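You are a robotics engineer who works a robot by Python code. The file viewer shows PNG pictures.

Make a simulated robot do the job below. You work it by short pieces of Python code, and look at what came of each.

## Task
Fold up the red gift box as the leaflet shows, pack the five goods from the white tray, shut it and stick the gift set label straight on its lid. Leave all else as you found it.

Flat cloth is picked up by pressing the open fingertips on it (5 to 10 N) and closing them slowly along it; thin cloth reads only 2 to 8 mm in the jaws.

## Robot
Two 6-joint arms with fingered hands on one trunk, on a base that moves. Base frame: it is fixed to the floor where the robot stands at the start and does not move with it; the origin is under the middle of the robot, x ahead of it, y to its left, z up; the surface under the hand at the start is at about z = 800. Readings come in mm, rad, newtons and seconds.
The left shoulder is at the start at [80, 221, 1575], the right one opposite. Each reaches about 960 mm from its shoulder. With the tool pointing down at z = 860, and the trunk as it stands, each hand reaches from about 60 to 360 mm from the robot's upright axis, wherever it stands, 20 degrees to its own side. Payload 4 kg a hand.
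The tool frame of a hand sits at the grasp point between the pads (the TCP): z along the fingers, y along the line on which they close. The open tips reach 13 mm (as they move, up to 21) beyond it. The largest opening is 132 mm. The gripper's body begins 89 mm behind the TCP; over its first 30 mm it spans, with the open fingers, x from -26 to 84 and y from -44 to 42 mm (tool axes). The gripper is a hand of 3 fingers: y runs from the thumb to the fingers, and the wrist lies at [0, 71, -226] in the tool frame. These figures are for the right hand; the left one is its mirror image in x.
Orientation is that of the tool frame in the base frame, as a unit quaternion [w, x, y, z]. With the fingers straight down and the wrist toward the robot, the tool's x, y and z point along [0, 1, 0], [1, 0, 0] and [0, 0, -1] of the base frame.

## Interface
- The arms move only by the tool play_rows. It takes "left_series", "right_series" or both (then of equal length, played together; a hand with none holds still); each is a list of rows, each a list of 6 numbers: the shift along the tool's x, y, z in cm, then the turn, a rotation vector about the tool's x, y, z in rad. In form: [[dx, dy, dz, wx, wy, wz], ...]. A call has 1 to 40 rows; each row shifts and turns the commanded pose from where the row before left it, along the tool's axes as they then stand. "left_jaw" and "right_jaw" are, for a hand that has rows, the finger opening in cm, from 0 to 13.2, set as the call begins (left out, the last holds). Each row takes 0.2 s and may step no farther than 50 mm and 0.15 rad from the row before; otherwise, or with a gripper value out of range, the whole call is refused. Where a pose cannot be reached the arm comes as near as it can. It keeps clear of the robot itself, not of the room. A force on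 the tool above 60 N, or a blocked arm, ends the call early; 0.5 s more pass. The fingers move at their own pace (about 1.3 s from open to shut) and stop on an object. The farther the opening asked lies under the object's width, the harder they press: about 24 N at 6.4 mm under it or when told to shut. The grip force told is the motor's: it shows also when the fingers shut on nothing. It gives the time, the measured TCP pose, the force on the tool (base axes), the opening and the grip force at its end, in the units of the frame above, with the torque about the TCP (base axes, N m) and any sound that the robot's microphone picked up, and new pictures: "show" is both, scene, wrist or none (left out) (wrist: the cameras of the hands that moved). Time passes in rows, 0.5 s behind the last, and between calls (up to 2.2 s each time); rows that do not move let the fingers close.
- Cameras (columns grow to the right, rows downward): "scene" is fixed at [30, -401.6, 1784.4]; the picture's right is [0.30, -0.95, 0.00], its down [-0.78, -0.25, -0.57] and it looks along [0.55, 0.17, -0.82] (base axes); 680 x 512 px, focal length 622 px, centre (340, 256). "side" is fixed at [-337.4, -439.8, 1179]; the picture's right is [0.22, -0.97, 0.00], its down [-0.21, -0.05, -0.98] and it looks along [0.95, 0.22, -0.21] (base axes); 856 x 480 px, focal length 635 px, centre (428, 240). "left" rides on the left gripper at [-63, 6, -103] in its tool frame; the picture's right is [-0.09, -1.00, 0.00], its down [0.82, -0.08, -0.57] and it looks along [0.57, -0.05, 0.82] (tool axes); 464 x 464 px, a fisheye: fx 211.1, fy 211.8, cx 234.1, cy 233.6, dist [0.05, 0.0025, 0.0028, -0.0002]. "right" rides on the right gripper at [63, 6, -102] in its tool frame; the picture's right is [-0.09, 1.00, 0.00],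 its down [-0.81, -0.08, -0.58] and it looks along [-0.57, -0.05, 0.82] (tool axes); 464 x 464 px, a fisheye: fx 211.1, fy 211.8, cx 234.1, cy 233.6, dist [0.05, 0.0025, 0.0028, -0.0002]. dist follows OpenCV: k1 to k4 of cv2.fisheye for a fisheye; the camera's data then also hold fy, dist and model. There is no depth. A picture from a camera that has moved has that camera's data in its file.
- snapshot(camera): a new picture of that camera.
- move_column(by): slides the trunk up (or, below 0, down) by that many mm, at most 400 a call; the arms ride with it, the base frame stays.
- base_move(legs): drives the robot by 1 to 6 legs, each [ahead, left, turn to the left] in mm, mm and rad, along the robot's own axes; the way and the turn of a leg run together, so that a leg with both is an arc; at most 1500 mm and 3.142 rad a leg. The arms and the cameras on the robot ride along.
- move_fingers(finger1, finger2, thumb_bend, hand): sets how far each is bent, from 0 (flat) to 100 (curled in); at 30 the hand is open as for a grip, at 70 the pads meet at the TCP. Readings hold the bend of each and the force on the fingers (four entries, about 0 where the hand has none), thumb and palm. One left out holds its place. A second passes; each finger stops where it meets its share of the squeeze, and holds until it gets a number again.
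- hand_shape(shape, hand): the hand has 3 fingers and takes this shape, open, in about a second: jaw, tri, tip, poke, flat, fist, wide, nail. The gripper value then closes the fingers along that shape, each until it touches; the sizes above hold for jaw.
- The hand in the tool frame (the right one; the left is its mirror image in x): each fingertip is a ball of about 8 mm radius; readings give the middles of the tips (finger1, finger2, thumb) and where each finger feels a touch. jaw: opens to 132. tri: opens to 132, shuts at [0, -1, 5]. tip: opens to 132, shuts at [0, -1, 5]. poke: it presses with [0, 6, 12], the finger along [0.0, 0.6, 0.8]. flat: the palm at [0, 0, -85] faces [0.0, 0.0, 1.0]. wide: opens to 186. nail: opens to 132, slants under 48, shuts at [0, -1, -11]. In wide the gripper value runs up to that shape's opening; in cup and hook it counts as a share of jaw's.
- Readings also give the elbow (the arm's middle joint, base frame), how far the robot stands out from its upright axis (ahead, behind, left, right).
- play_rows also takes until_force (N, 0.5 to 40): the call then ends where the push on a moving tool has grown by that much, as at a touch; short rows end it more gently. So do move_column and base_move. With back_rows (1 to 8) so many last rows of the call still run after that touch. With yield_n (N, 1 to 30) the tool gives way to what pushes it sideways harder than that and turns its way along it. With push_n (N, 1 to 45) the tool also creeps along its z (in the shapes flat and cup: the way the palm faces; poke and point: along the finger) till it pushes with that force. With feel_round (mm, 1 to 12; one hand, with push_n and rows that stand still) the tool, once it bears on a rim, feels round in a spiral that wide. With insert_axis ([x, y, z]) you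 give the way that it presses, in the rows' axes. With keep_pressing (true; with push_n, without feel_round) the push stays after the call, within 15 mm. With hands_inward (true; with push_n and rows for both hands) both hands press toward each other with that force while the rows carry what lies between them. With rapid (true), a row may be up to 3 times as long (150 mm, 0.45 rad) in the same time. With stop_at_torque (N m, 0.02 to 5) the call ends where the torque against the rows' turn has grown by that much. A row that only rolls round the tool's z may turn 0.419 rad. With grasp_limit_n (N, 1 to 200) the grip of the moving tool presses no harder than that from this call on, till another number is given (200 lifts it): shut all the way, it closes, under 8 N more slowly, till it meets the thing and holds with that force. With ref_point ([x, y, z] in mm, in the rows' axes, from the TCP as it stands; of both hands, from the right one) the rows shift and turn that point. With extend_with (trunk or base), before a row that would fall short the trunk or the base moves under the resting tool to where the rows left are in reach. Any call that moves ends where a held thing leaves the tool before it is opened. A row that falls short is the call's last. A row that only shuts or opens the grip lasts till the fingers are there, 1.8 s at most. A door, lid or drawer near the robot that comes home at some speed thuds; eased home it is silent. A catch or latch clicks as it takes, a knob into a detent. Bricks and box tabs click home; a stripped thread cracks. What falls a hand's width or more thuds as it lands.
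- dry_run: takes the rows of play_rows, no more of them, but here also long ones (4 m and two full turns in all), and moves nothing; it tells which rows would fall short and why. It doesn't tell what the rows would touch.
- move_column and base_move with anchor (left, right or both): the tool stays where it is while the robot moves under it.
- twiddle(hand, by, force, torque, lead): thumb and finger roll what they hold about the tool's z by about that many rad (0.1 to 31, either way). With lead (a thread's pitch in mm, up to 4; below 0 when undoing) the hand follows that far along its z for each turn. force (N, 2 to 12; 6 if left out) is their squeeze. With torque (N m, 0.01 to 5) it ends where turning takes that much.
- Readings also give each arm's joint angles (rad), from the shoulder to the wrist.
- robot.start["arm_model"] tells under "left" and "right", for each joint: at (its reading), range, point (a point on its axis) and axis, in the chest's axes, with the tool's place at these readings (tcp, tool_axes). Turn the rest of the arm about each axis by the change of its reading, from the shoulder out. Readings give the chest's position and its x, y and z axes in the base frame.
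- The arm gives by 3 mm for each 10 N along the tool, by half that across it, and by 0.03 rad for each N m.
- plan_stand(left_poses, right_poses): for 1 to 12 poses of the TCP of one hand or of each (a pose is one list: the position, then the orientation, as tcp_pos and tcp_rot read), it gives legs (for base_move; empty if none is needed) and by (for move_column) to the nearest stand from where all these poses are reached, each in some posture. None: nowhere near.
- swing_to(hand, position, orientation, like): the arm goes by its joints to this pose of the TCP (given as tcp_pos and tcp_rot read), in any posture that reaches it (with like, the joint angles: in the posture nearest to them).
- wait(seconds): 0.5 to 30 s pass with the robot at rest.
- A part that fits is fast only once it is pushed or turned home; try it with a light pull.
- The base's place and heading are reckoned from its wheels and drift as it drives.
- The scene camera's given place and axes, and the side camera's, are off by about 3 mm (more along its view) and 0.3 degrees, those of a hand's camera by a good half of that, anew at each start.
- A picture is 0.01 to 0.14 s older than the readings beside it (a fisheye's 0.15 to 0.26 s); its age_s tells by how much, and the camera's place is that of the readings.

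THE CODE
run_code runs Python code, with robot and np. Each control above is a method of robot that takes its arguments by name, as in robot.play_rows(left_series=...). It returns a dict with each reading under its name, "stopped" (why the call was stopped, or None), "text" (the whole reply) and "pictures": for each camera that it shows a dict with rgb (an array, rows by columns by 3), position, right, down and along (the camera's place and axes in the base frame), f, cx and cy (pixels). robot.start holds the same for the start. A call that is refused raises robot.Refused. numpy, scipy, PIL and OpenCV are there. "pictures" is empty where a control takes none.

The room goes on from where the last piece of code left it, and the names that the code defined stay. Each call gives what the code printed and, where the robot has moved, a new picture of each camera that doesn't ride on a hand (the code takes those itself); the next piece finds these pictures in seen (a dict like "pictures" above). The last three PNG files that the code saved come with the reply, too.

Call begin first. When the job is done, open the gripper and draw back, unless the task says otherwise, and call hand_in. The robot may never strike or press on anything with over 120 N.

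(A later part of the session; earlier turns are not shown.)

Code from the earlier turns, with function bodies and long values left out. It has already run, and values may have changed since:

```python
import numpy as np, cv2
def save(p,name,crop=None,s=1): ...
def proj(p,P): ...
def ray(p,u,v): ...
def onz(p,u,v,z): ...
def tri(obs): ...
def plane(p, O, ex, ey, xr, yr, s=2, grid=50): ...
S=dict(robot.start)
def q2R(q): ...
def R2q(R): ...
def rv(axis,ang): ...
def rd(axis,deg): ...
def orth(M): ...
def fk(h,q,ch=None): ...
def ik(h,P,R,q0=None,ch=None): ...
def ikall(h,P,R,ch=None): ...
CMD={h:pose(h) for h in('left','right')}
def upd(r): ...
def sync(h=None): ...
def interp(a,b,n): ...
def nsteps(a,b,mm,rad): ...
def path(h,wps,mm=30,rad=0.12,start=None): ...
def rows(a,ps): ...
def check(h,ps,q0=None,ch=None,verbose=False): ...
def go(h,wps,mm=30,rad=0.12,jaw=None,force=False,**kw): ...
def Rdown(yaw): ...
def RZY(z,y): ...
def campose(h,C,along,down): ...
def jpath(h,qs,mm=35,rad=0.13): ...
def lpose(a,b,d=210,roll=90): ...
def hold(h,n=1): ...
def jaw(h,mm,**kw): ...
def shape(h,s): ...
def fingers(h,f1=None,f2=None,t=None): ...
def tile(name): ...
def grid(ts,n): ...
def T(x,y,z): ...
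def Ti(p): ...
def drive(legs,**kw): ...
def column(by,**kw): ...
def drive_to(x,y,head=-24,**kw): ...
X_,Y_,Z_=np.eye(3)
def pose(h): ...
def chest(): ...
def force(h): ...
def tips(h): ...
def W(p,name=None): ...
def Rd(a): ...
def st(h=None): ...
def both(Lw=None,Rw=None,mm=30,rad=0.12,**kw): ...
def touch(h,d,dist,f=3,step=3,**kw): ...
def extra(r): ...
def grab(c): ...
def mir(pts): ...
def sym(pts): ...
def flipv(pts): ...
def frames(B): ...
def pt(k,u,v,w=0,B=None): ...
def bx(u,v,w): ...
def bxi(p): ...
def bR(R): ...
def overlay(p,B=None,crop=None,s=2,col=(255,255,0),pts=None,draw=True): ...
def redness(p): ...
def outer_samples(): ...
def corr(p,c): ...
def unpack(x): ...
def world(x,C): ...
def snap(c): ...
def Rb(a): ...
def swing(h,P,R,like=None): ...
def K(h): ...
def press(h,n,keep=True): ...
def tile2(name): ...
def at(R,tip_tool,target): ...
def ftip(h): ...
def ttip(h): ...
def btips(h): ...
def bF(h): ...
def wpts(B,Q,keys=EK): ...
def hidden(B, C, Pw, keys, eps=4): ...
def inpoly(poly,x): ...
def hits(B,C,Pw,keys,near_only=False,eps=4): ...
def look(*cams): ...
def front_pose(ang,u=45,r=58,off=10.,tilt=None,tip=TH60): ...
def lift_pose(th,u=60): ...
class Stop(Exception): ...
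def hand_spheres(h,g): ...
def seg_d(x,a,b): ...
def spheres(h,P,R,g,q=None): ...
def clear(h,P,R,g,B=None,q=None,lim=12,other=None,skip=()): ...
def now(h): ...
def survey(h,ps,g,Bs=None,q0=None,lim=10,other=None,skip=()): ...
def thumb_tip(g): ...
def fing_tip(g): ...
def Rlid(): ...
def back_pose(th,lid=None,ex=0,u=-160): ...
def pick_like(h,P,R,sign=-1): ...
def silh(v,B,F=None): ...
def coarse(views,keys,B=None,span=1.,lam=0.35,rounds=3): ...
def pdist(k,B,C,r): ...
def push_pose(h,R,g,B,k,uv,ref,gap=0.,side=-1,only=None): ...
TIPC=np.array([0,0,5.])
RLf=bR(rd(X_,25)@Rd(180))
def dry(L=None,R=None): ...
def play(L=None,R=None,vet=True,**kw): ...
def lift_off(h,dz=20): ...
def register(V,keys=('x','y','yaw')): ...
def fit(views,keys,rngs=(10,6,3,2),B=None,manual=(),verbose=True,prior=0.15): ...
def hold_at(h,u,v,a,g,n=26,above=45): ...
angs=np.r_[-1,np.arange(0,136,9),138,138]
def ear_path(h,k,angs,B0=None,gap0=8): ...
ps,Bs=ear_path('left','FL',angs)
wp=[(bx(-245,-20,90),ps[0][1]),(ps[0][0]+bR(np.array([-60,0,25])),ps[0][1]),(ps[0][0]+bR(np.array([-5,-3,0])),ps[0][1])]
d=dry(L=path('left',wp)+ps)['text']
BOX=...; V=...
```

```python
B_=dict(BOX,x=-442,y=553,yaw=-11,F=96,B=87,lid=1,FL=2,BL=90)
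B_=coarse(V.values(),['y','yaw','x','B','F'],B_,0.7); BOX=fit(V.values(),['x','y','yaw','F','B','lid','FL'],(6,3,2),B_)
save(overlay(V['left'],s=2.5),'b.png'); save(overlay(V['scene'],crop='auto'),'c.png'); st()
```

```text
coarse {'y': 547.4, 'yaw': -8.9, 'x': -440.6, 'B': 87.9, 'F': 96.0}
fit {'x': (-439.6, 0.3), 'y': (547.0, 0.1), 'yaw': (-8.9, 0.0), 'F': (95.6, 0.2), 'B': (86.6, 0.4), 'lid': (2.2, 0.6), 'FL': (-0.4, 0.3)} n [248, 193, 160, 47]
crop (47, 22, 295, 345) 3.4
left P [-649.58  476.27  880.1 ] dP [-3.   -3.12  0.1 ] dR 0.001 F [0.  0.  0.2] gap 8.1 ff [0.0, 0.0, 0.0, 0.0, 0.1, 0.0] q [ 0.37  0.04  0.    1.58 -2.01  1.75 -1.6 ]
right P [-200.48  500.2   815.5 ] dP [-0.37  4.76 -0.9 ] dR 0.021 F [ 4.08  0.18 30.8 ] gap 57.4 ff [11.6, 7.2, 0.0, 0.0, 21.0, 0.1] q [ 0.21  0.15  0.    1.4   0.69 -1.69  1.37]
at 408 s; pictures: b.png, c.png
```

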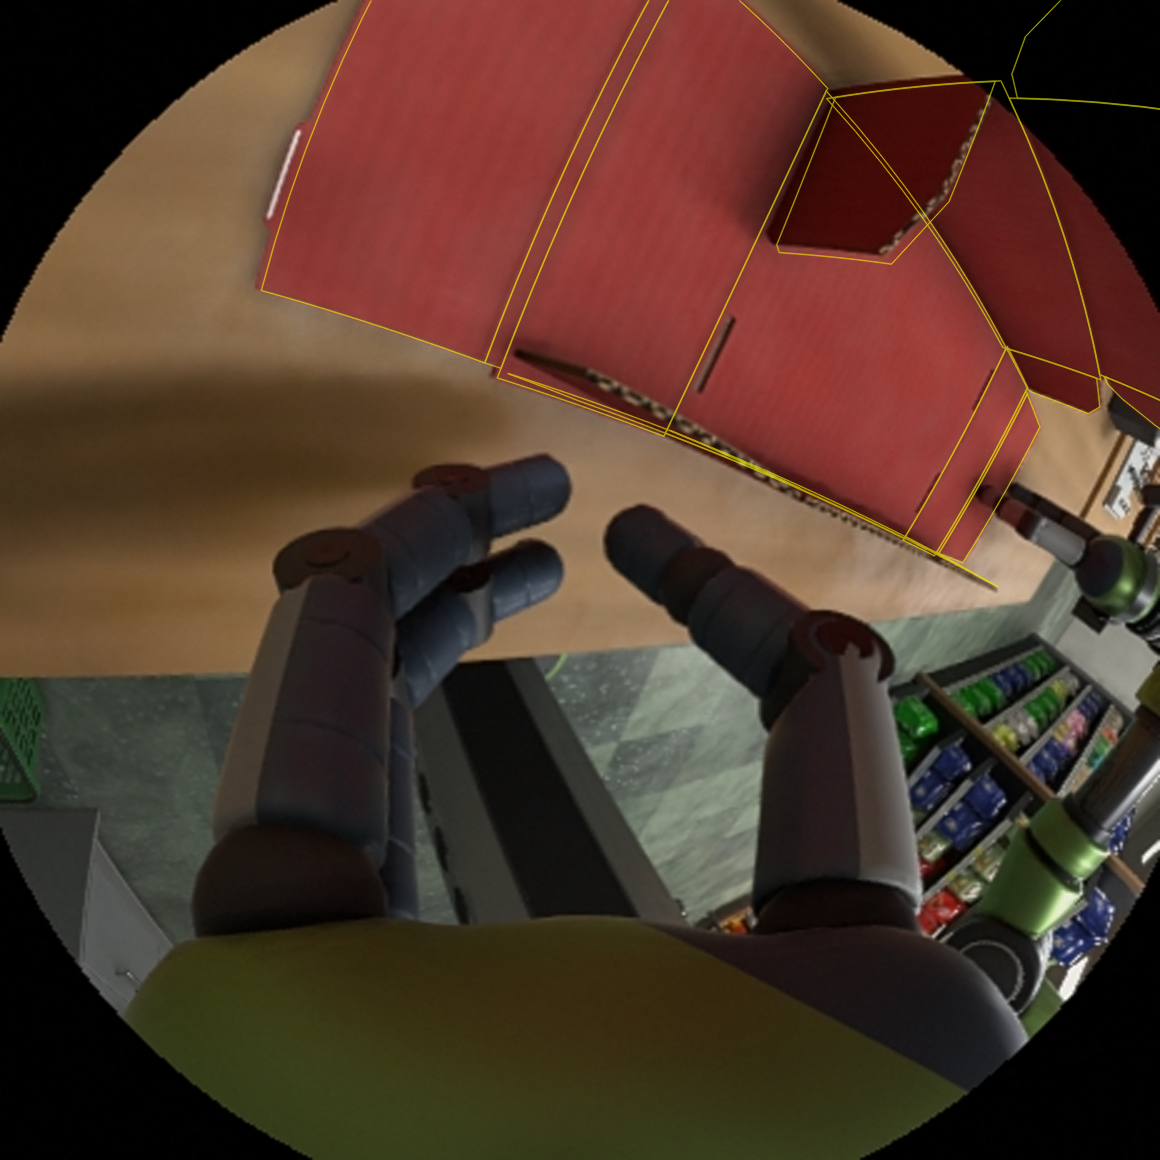

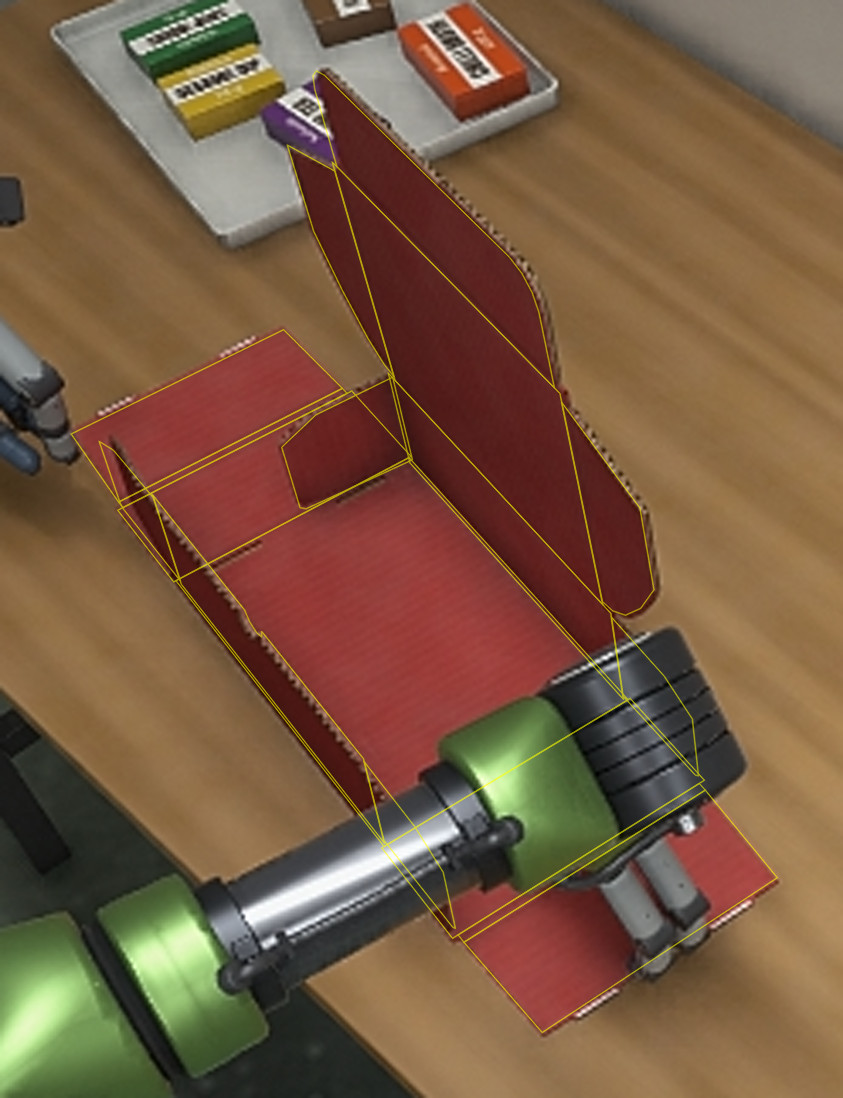

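```python
sync('left')
RLi=bR(rd(X_,-5)@Rd(190))
pi_=[push_pose('left',RLi,8,dict(BOX,F=a),'F',(-65,-81-52),TIPC,side=1) for a in np.r_[108,96,88,80,74,68,62,62]]
wp=[(bx(-190,-110,120),RLi),(bx(-75,-45,110),RLi),pi_[0]]
survey('left',path('left',wp,40,0.4)+pi_[-1:],8,[BOX]*30); d=dry(L=path('left',wp)+pi_)['text']; print(d[:200])
go('left',wp); play(L=pi_[1:]); print(bF('left'),S['left_finger forces'])
V=look(); B_=fit(V.values(),['x','y','yaw','F','B','lid'],(10,6,3,2),dict(BOX,F=64))
play(L=pi_[::-1][2:]); go('left',[(bx(-75,-45,110),RLi)])
V=look(); B_=coarse(V.values(),['F'],dict(B_,F=88),0.7); BOX=fit(V.values(),['x','y','yaw','F','B','lid','FL'],(6,3,2),B_)
save(overlay(V['left'],s=2.5),'b.png'); save(overlay(V['side'],crop='auto'),'c.png')
```

```text
0 [-193. -106.  100.] e0 m0.19 [ 0.2  0.1  1.7 -2.2  1.8 -1.5] {}
1 [-190. -110.  120.] e0 m0.08 [ 0.1  0.1  1.8 -2.4  1.9 -1.4] {}
2 [-161.  -94.  118.] e0 m0.14 [ 0.   0.1  1.7 -2.4  1.9 -1.3] {}
3 [-132.  -77.  115.] e0 m0.20 [-0.   0.2  1.7 -2.4  1.8 -1.3] {}
4 [-104.  -61.  112.] e0 m0.25 [-0.1  0.2  1.6 -2.4  1.8 -1.3] {}
5 [-75. -45. 110.] e0 m0.31 [-0.2  0.2  1.6 -2.5  1.7 -1.2] {}
6 [-70. -38.  77.] e0 m0.39 [-0.2  0.3  1.4 -2.5  1.6 -1.3] {}
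7 [-65. -30.  45.] e0 m0.40 [-0.2  0.3  1.3 -2.5  1.5 -1.3] {}
8 [-65. -86.  62.] e0 m0.40 [-0.2  0.1  1.6 -2.5  1.6 -1.3] {'fb1-F': 8.3, 'fb2-F': -7.8, 'fb3-F': -8.0, 't2-F': -4.1}
every row is in reach
left fingertips at the last pose, as now bent (base frame): [[657.0, 286.0, 857.0], [635.0, 295.0, 858.0], [636.0, 268.0, 859.0]]
[0.14 2.   1.8 ] [0.0, 1.8, 0.1, 0.0, 0.0, 0.0]
fit {'x': (-439.6, 0.2), 'y': (545.3, 0.2), 'yaw': (-8.7, 0.0), 'F': (65.9, 0.4), 'B': (87.4, 0.4), 'lid': (0.9, 0.6)} n [154, 107, 64, 47]
coarse {'F': 87.1}
fit {'x': (-439.2, 0.3), 'y': (546.7, 0.4), 'yaw': (-9.0, 0.1), 'F': (81.1, 0.5), 'B': (88.7, 0.6), 'lid': (-0.5, 0.8), 'FL': (4.9, 0.7)} n [204, 119, 49, 44]
crop (107, 121, 369, 385) 4.2
at 416 s; pictures: scene, side, b.png, c.png
```

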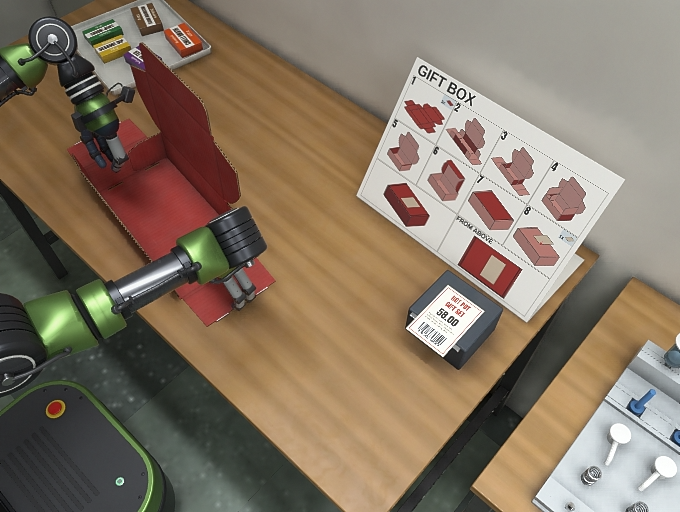

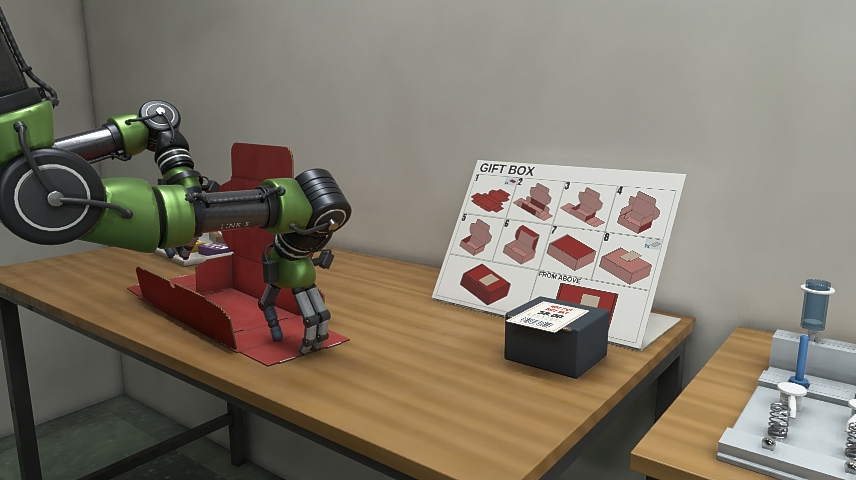

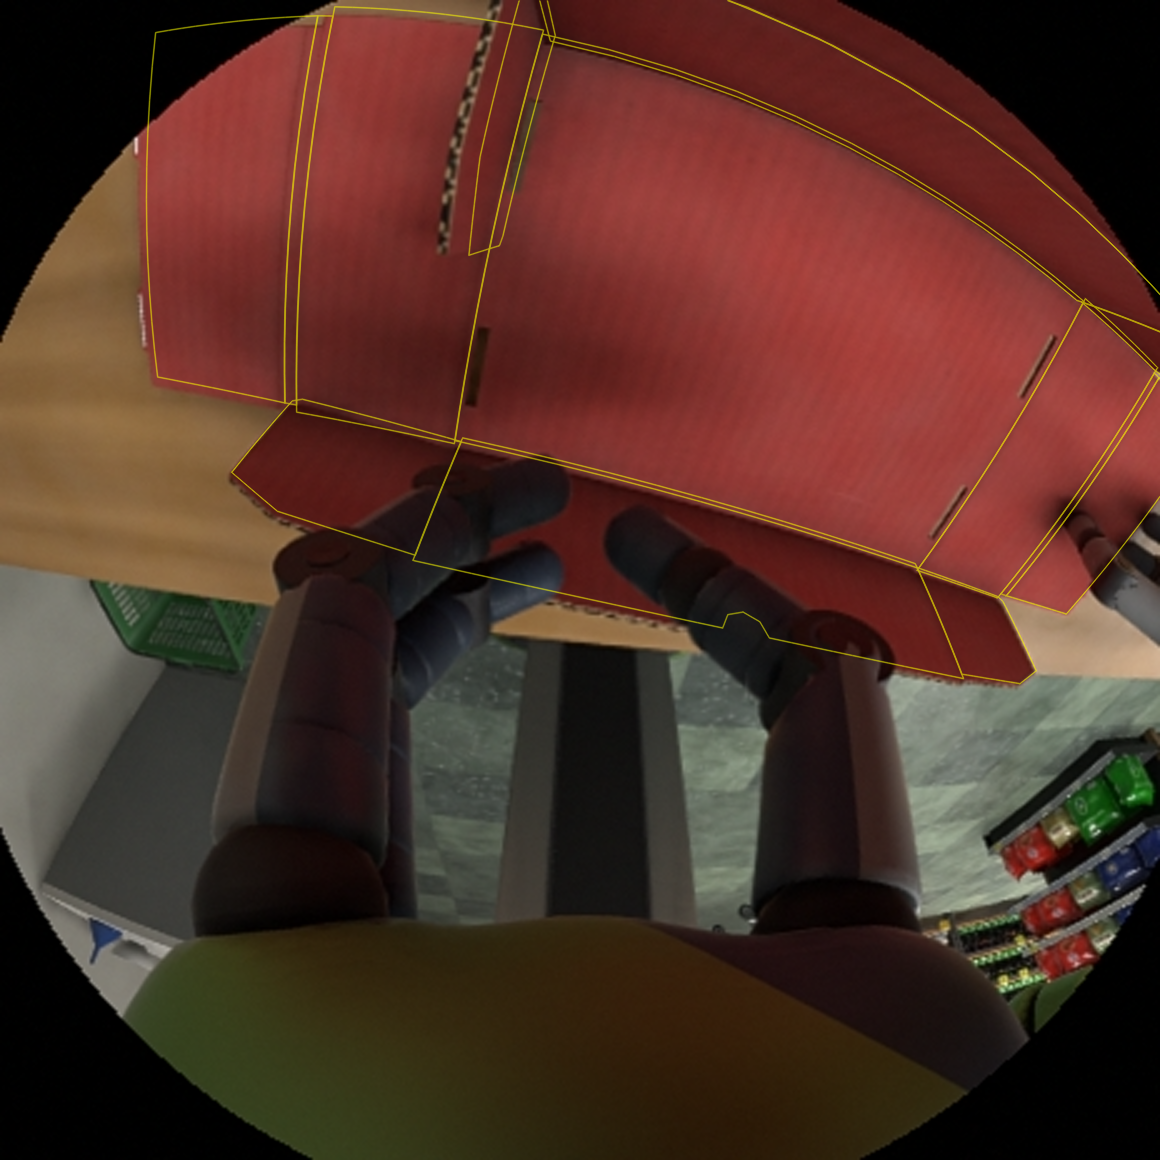

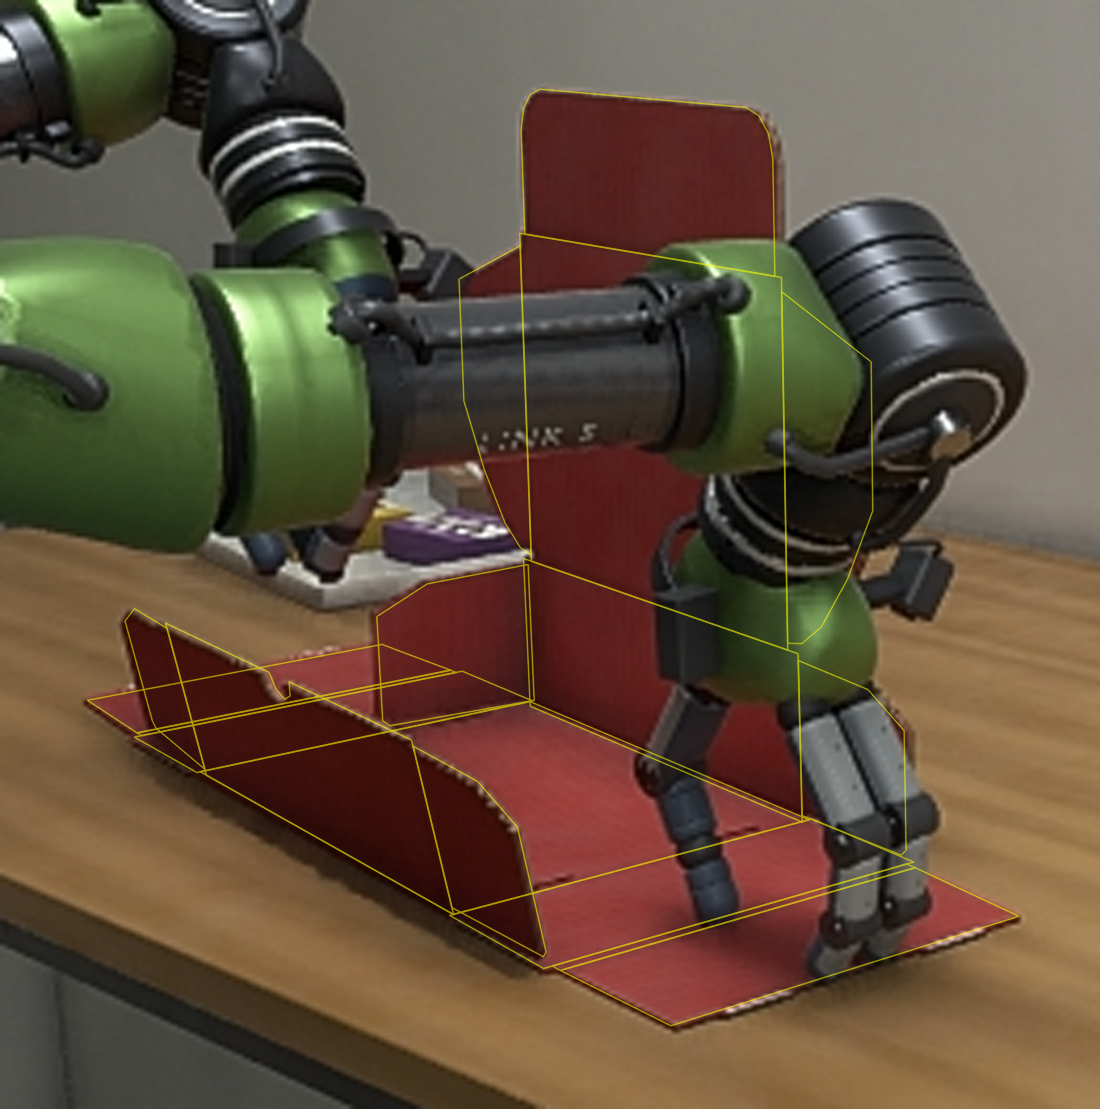

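```python
def ear_path(h,k,angs,B0=None,gap0=8):
    s=-1 if h=='left' else 1; sv=1 if k[0]=='B' else -1; ps=[];Bs=[]
    for a in angs:
        if sv>0: yaw=np.interp(a,[30,110],[17,25]); tilt=np.interp(a,[0,90],[40,36]); hh=31
        else: yaw=np.interp(a,[30,110],[15,5]); tilt=18; hh=23
        R=bR(rd(Z_,-s*yaw)@rd(Y_,s*tilt)@Rd(180 if s<0 else 0))
        B=dict(B0 or BOX,**{k:max(a,0)}); r=np.interp(a,[0,60],[60,50])
        ps.append(push_pose(h,R,8,B,k,(s*(122+r),sv*(81+hh)),TIPC,gap=gap0 if a<0 else 0)); Bs.append(B)
    return ps,Bs
BOX.update(B=87,lid=1.5)
angs=np.r_[-1,np.arange(0,136,9),139,139]
ps,Bs=ear_path('left','FL',angs,dict(BOX,F=85))
wp=[(bx(-150,-120,120),ps[0][1]),(ps[0][0]+bR(np.array([0,-15,40])),ps[0][1]),(ps[0][0]+bR(np.array([0,-5,0])),ps[0][1])]
survey('left',path('left',wp,40,0.4),8); survey('left',ps[::3],8,Bs[::3],lim=7); d=dry(L=path('left',wp)+ps)['text']; print(d[:200])
go('left',wp); r=play(L=ps,until_force=6); print(r['stopped'],bF('left'),S['left_finger forces'],bF('right'))
V=look(); save(overlay(V['left'],Bs[-1],s=2.5),'a.png'); save(overlay(V['scene'],Bs[-1],crop='auto'),'c.png')
```

```text
0 [-100.  -70.  113.] e0 m0.29 [-0.   0.1  1.7 -2.3  1.7 -1.3] {}
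1 [-125.  -95.  117.] e0 m0.27 [ 0.1  0.1  1.8 -2.2  1.7 -1.4] {}
2 [-150. -120.  120.] e0 m0.23 [ 0.2 -0.   1.8 -2.1  1.8 -1.4] {}
3 [-167. -126.   93.] e0 m0.23 [ 0.3 -0.   1.7 -2.1  1.8 -1.5] {}
4 [-183. -131.   66.] e0 m0.23 [ 0.3 -0.   1.6 -2.1  1.8 -1.6] {}
5 [-183. -126.   46.] e0 m0.27 [ 0.3  0.   1.6 -2.1  1.7 -1.7] {}
6 [-183. -121.   26.] e0 m0.31 [ 0.3  0.   1.5 -2.1  1.7 -1.7] {'fa3-table': 9.8, 'fb3-table': 9.8}
0 [-183. -116.   26.] e0 m0.31 [ 0.3  0.   1.5 -2.1  1.7 -1.7] {}
1 [-188.  -97.   28.] e0 m0.32 [ 0.3  0.1  1.4 -2.1  1.7 -1.7] {'t1-FL': 0.0, 't2-FL': 1.0}
2 [-189.  -75.   30.] e0 m0.32 [ 0.3  0.2  1.3 -2.1  1.7 -1.7] {'t1-FL': 0.0, 't2-FL': 1.0}
3 [-179.  -49.   32.] e0 m0.32 [ 0.2  0.2  1.2 -2.2  1.7 -1.8] {'t1-FL': 0.0, 't2-FL': 1.0}
4 [-152.  -28.   34.] e0 m0.34 [ 0.1  0.3  1.2 -2.2  1.7 -1.8] {'t1-FL': 0.7, 't2-FL': 0.0}
5 [-116.  -27.   34.] e0 m0.38 [ 0.1  0.3  1.2 -2.1  1.6 -1.7] {'t1-FL': 4.2, 't2-FL': 0.0}
6 [-101.  -33.   34.] e0 m0.40 [ 0.   0.3  1.2 -2.1  1.6 -1.7] {'t1-FL': 6.1, 't2-FL': -0.0}
every row is in reach
left fingertips at the last pose, as now bent (base frame): [[720.0, 283.0, 826.0], [699.0, 295.0, 826.0], [699.0, 268.0, 835.0]]
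  >> stopped in row 10 (left hand): the force on the tool changed by as much as was asked; the commanded pose now lies on the row's line, as far along as the tool got []
stopped in row 10 (left hand): the force on the tool changed by as much as was asked; the commanded pose now lies on the row's line, as far along as the tool got [-3.12 -3.1   0.4 ] [0.0, 0.0, 0.0, 0.0, 3.0, 0.1] [ 3.45  0.57 29.7 ]
crop (47, 22, 295, 345) 3.4
at 422 s; pictures: scene, side, a.png, c.png
```

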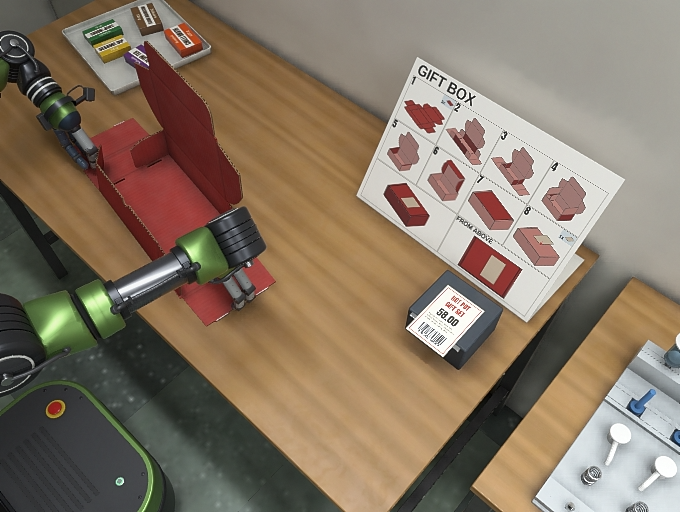

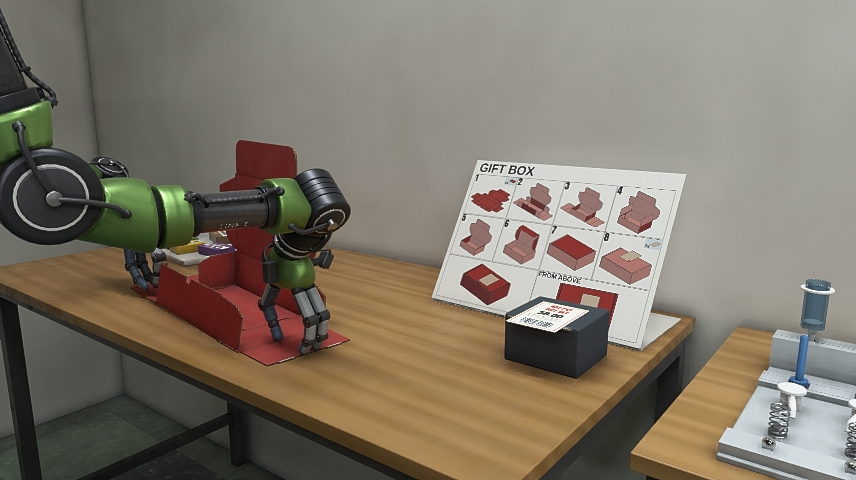

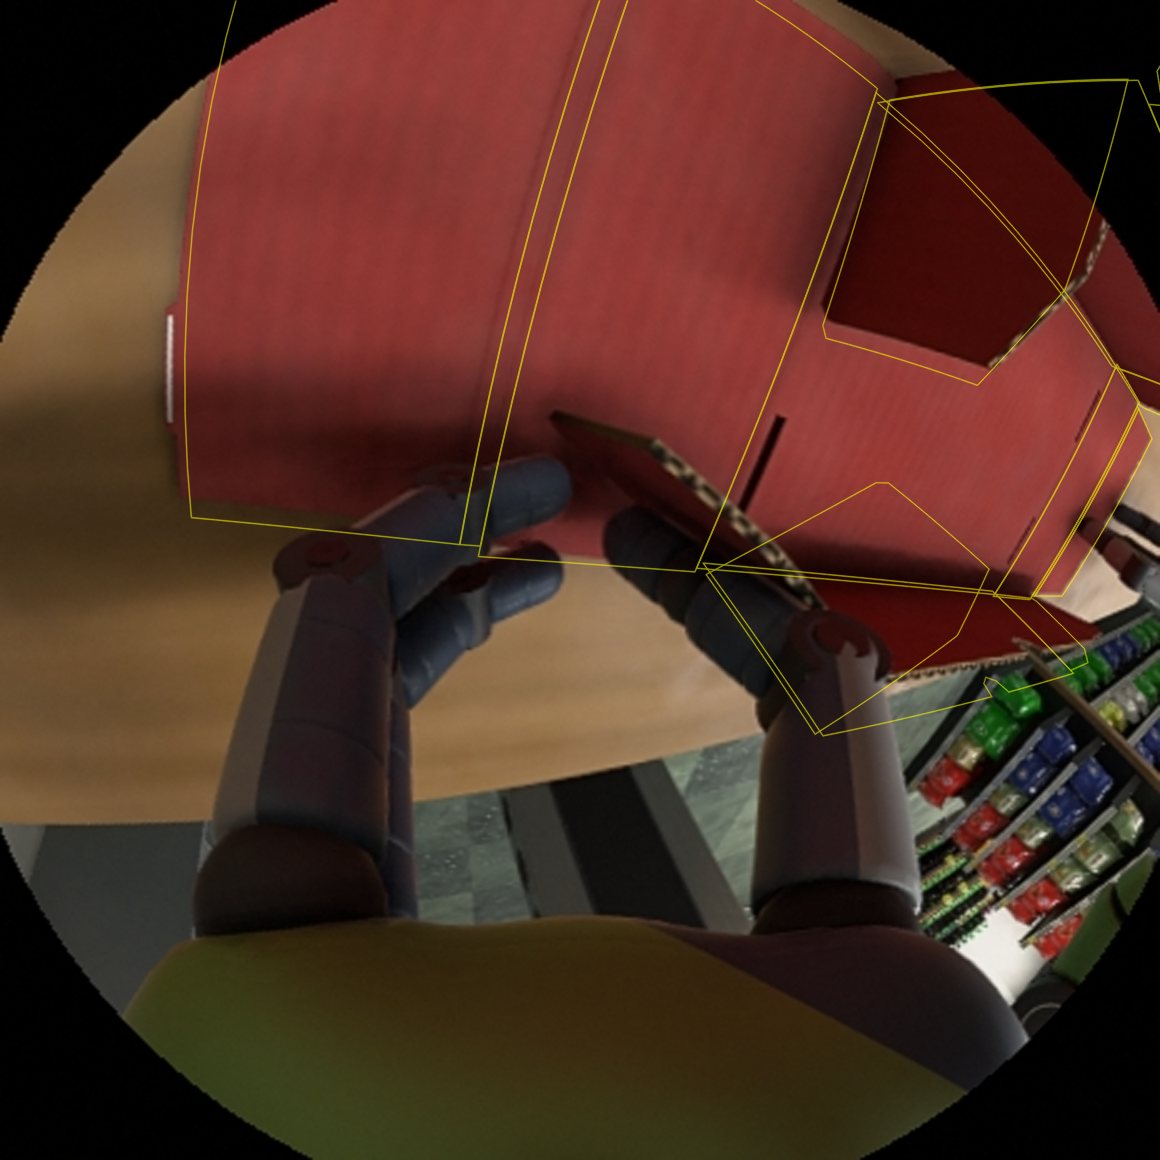

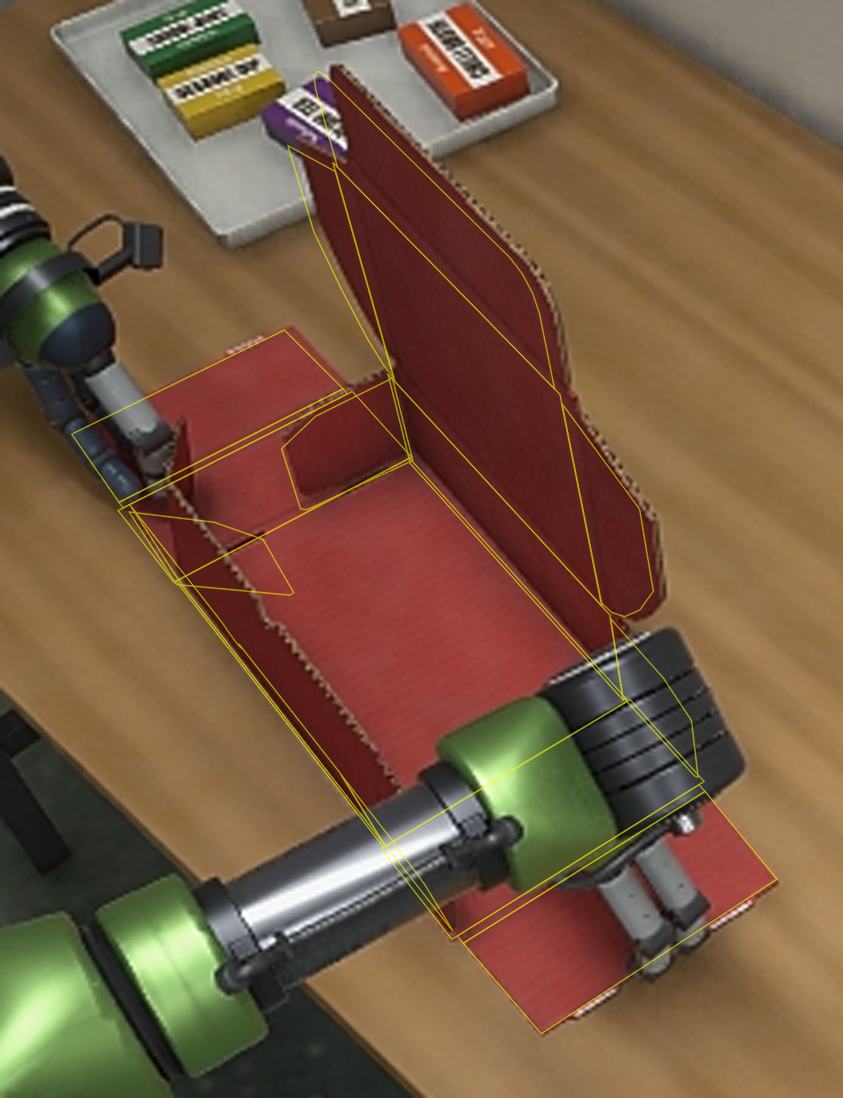

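```python
go('left',[(CMD['left'][0]+bR(np.array([-25,-45,0])),None)],mm=10)
V=look(); B_=coarse(V.values(),['F','FL'],dict(BOX,F=88,FL=20),0.7); BOX=fit(V.values(),['x','y','yaw','F','B','lid','FL'],(6,3,2),B_)
save(overlay(V['left'],s=2.5),'a.png')
def ear_path(h,k,angs,B0=None,gap0=8):
    s=-1 if h=='left' else 1; sv=1 if k[0]=='B' else -1; ps=[];Bs=[]
    for a in angs:
        if sv>0: yaw=np.interp(a,[30,110],[17,25]); tilt=np.interp(a,[0,90],[42,40]); hh=28
        else: yaw=np.interp(a,[20,110],[45,5]); tilt=np.interp(a,[0,90],[45,40]); hh=26
        R=bR(rd(Z_,-s*yaw)@rd(Y_,s*tilt)@Rd(180 if s<0 else 0))
        B=dict(B0 or BOX,**{k:max(a,0)}); r=np.interp(a,[0,60],[60,55])
        ps.append(push_pose(h,R,8,B,k,(s*(122+r),sv*(81+hh)),TIPC,gap=gap0 if a<0 else 0)); Bs.append(B)
    return ps,Bs
ps,Bs=ear_path('left','FL',angs,dict(BOX,F=88))
survey('left',ps[::2],8,Bs[::2],lim=7)
```

```text
coarse {'F': 94.5, 'FL': 13.0}
fit {'x': (-439.0, 0.2), 'y': (548.7, 0.2), 'yaw': (-9.6, 0.1), 'F': (91.9, 0.3), 'B': (87.4, 0.5), 'lid': (0.7, 0.7), 'FL': (12.2, 0.8)} n [230, 205, 49, 52]
0 [-185. -108.   30.] e0 m0.59 [ 0.5 -0.1  1.4 -1.6  1.4 -1.8] {'fa2-table': 5.3, 'fa3-table': 6.3, 'fb2-table': 5.3, 'fb3-table': 6.3}
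1 [-186.  -92.   31.] e0 m0.63 [ 0.5 -0.1  1.4 -1.6  1.4 -1.8] {'t2-FL': -0.0, 'fa2-table': 6.1, 'fb2-table': 6.1}
2 [-184.  -74.   31.] e0 m0.61 [ 0.4 -0.   1.3 -1.6  1.4 -1.8] {'t2-FL': 0.0, 'fb2-SL': 5.6, 'fb3-SL': 6.6, 'fb2-TL': 4.1, 'fb3-TL': 5.1, 'fb2-IL': 4.1, 'fb3-IL': 5.1}
3 [-178.  -57.   32.] e0 m0.52 [ 0.4  0.1  1.2 -1.7  1.5 -1.8] {'t2-FL': -0.0, 'fa2-SL': 5.1, 'fa3-SL': 6.1, 'fb2-SL': 5.1, 'fb3-SL': 6.1, 'fb2-TL': 5.1, 'fb3-TL': 6.1, 'fb2-IL': 5.9, 'fb3-IL': 6.9}
4 [-167.  -43.   33.] e0 m0.43 [ 0.3  0.2  1.1 -1.7  1.6 -1.9] {'t2-FL': -0.0, 'fa2-SL': 6.0, 'fa3-SL': 7.0, 'fb2-SL': 6.0, 'fb3-SL': 7.0}
5 [-152.  -32.   33.] e0 m0.36 [ 0.3  0.3  0.9 -1.8  1.6 -1.9] {'t2-FL': 0.0, 'fa2-SL': 6.8, 'fb2-SL': 6.8}
6 [-135.  -25.   33.] e0 m0.30 [ 0.2  0.4  0.8 -1.8  1.7 -2. ] {'t2-FL': 0.0}
7 [-116.  -25.   33.] e0 m0.27 [ 0.2  0.5  0.7 -1.8  1.7 -2. ] {'t2-FL': 0.0}
8 [-97. -32.  33.] e0 m0.28 [ 0.2  0.4  0.8 -1.8  1.7 -2. ] {'fa2-base': 6.9, 'fb2-base': 6.9, 'fa3-FL': 2.4, 't2-FL': 0.0}
9 [-93. -35.  33.] e0 m0.29 [ 0.2  0.4  0.8 -1.8  1.7 -2. ] {'fa2-base': 6.9, 'fb2-base': 6.9, 'fa3-FL': 0.8, 't2-FL': 0.0}
at 423 s; pictures: scene, side, a.png
```

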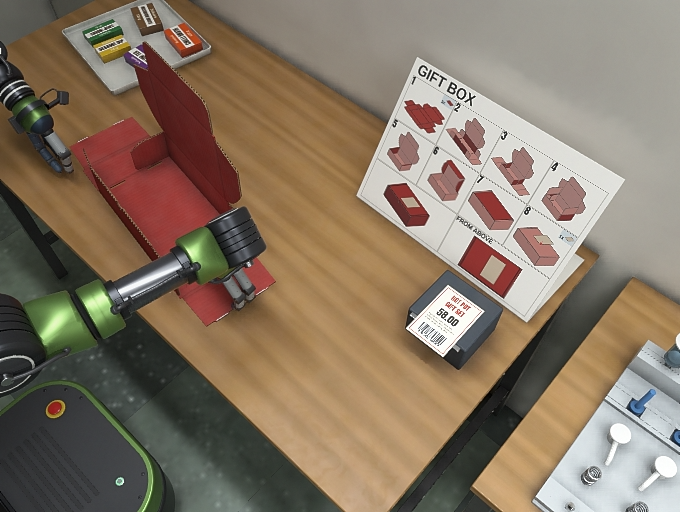

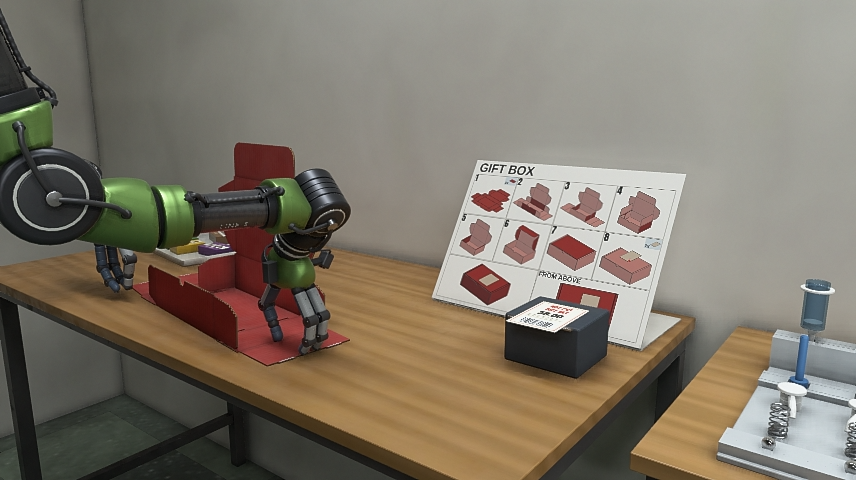

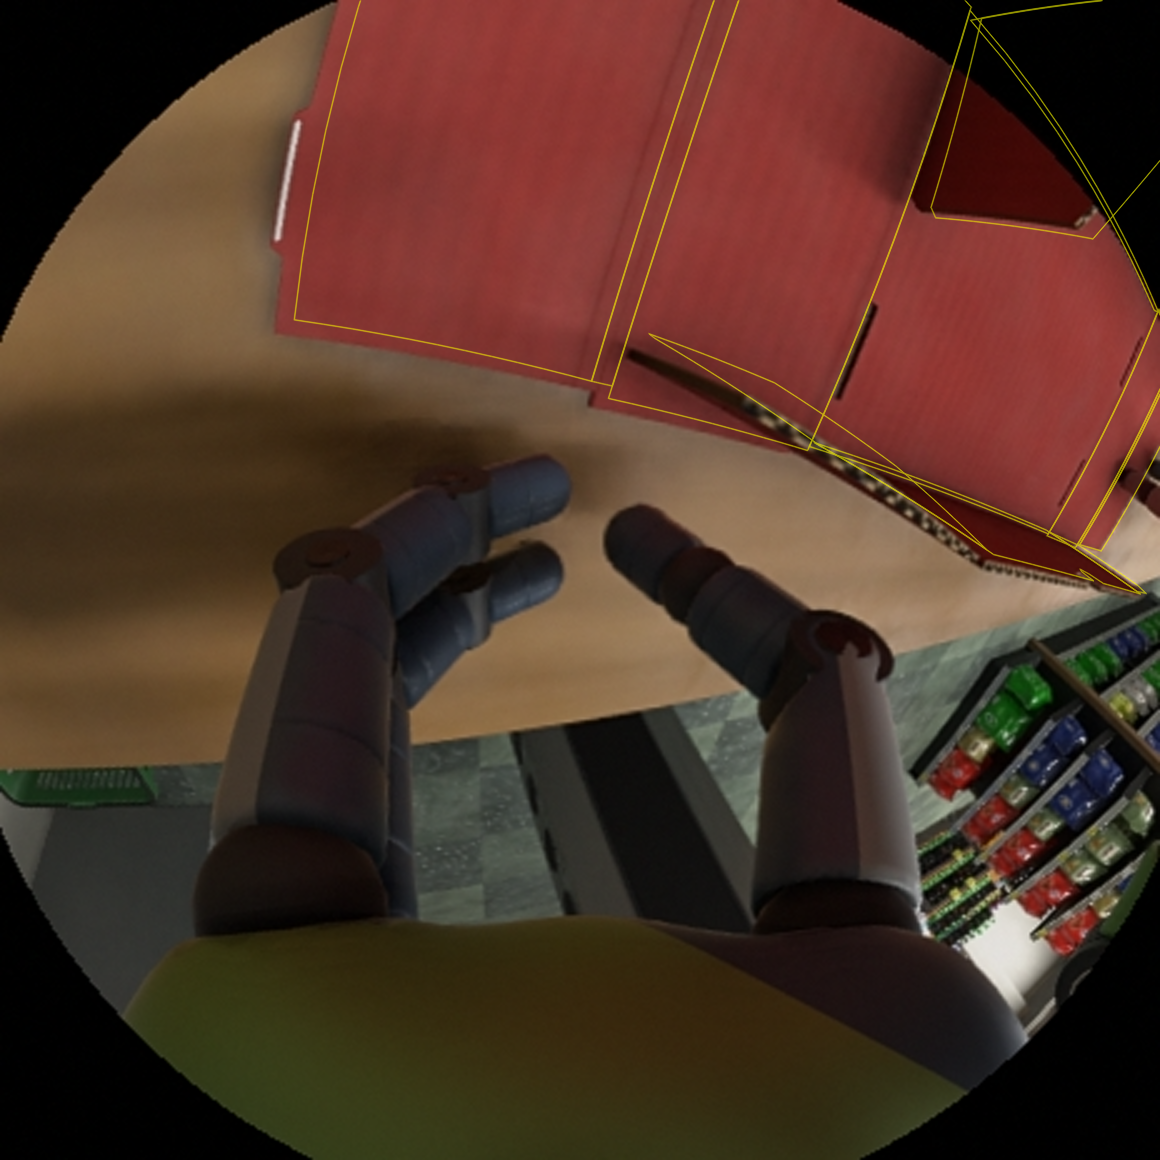

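```python
def fear_path(h,k,angs,B0=None,gap0=10,g=110):
    s=-1 if h=='left' else 1; ps=[];Bs=[]
    for a in angs:
        yaw=np.interp(a,[20,110],[45,8]); tilt=42
        R=bR(rd(Z_,-s*yaw)@rd(Y_,s*tilt)@Rd(180 if s<0 else 0))
        B=dict(B0 or BOX,**{k:max(a,0)}); r=np.interp(a,[0,60],[58,52])
        P,R=push_pose(h,R,g,B,k,(s*(122+r),-(81+15)),fing_tip(g),gap=gap0 if a<0 else 0,only=('fa','fb'))
        P[2]+=817-(P+R@fing_tip(g))[2]
        ps.append((P,R)); Bs.append(B)
    return ps,Bs
ps,Bs=fear_path('left','FL',angs,dict(BOX,F=90))
survey('left',ps[::2],110,Bs[::2],lim=9,other=now('right'))
wp=[(CMD['left'][0]+bR(np.array([-20,-30,40])),None),(ps[0][0]+bR(np.array([-10,-15,15])),ps[0][1]),ps[0]]
survey('left',path('left',wp,30,0.3),110); print(dry(L=path('left',wp)+ps)['text'][:200])
```

```text
0 [-149.  -78.   63.] e0 m0.75 [ 0.3 -0.1  1.5 -1.7  1.3 -1.7] {}
1 [-150.  -58.   63.] e0 m0.78 [ 0.3 -0.1  1.5 -1.7  1.2 -1.7] {'fb2-FL': 5.4, 'fb3-FL': -0.0, 'fb3-SL': 6.0}
2 [-145.  -39.   63.] e0 m0.76 [ 0.3 -0.   1.4 -1.7  1.3 -1.7] {'fa3-FL': 8.6, 'fb2-FL': 6.5, 'fb3-FL': -0.0, 'fa3-SL': 6.0, 'fb3-SL': 6.0}
3 [-132.  -27.   63.] e0 m0.66 [ 0.2  0.1  1.3 -1.7  1.4 -1.7] {'fa3-FL': 4.3, 'fb2-FL': 7.0, 'fb3-FL': 0.0, 'fa3-SL': 6.0, 'fb3-SL': 6.0}
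4 [-116.  -19.   63.] e0 m0.57 [ 0.2  0.2  1.2 -1.7  1.4 -1.8] {'fa2-FL': 7.1, 'fa3-FL': 0.0, 'fb2-FL': 7.2, 'fb3-FL': 0.1, 'fa3-SL': 6.0, 'fb3-SL': 6.0}
5 [-101.  -17.   63.] e0 m0.47 [ 0.2  0.2  1.1 -1.7  1.5 -1.8] {'fa2-FL': 6.9, 'fa3-FL': -0.0, 'fb3-FL': 4.5, 'fa3-SL': 6.0, 'fb3-SL': 6.0}
6 [-85. -18.  63.] e0 m0.39 [ 0.1  0.3  1.  -1.7  1.6 -1.8] {'fa3-base': 6.0, 'fb3-base': 6.9, 'fa2-FL': 6.5, 'fa3-FL': -0.0, 'fb3-FL': 8.8, 'fa3-SL': 6.0, 'fb3-SL': 6.0}
7 [-70. -21.  63.] e0 m0.34 [ 0.1  0.3  1.  -1.7  1.7 -1.8] {'fa3-base': 6.0, 'fb3-base': 6.0, 'fa2-FL': 5.5, 'fa3-FL': -0.0}
8 [-56. -25.  63.] e0 m0.37 [ 0.1  0.3  1.  -1.7  1.6 -1.8] {'fa3-base': 6.0, 'fb3-base': 6.0, 'fa2-FL': 3.5, 'fa3-FL': -0.0}
9 [-53. -26.  63.] e0 m0.37 [ 0.1  0.3  1.  -1.7  1.6 -1.8] {'fa3-base': 6.0, 'fb3-base': 6.0, 'fa2-FL': 3.0, 'fa3-FL': 0.0}
0 [-218. -125.   54.] e0 m0.15 [ 0.4  0.1  1.5 -2.1  1.9 -1.7] {}
1 [-228. -140.   74.] e0 m0.08 [ 0.4  0.1  1.6 -2.1  1.9 -1.7] {}
2 [-205. -124.   75.] e0 m0.26 [ 0.4  0.   1.6 -2.   1.7 -1.6] {}
3 [-182. -109.   77.] e0 m0.47 [ 0.4 -0.1  1.6 -1.8  1.5 -1.6] {}
4 [-159.  -93.   78.] e0 m0.70 [ 0.4 -0.2  1.6 -1.7  1.3 -1.6] {}
5 [-149.  -78.   63.] e0 m0.75 [ 0.3 -0.1  1.5 -1.7  1.3 -1.7] {'fa3-table': 9.0, 'fb3-table': 9.0}
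every row is in reach
left fingertips at the last pose, as now bent (base frame): [[700.0, 236.0, 848.0], [678.0, 247.0, 848.0], [681.0, 225.0, 865.0]]
at 423 s; pictures: scene, side
```

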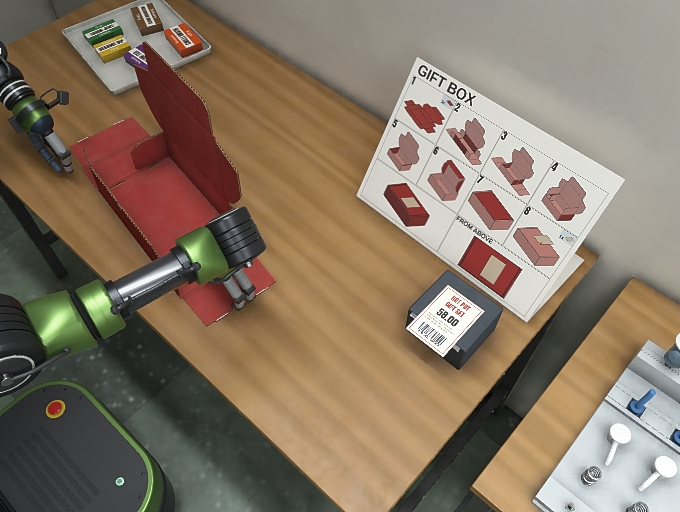

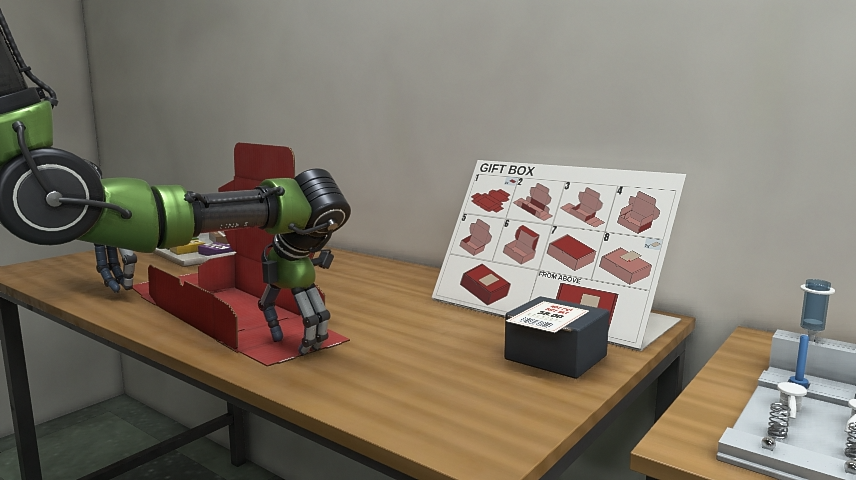

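```python
go('left',wp[:1]); go('left',wp[1:],jaw=110); st('left')
r=play(L=ps,until_force=6); print(r['stopped'],bF('left'),S['left_finger forces'],bF('right'))
V=look(); save(overlay(V['left'],Bs[-1],s=2.5),'a.png'); save(overlay(V['scene'],Bs[-1],crop='auto'),'c.png')
```

```text
left P [-596.73  495.75  861.8 ] dP [ 2.5  -0.77 -1.07] dR 0.008 F [-0.32 -0.25  0.6 ] gap 109.5 ff [0.0, 0.0, 0.0, 0.0, 0.0, 0.1] q [ 0.32 -0.13  0.    1.55 -1.68  1.26 -1.69]
None [-1.44  0.    0.2 ] [0.0, 1.3, 0.1, 0.1, 0.0, 0.1] [ 3.63  0.86 30.9 ]
crop (49, 21, 294, 345) 3.4
at 433 s; pictures: scene, side, a.png, c.png
```

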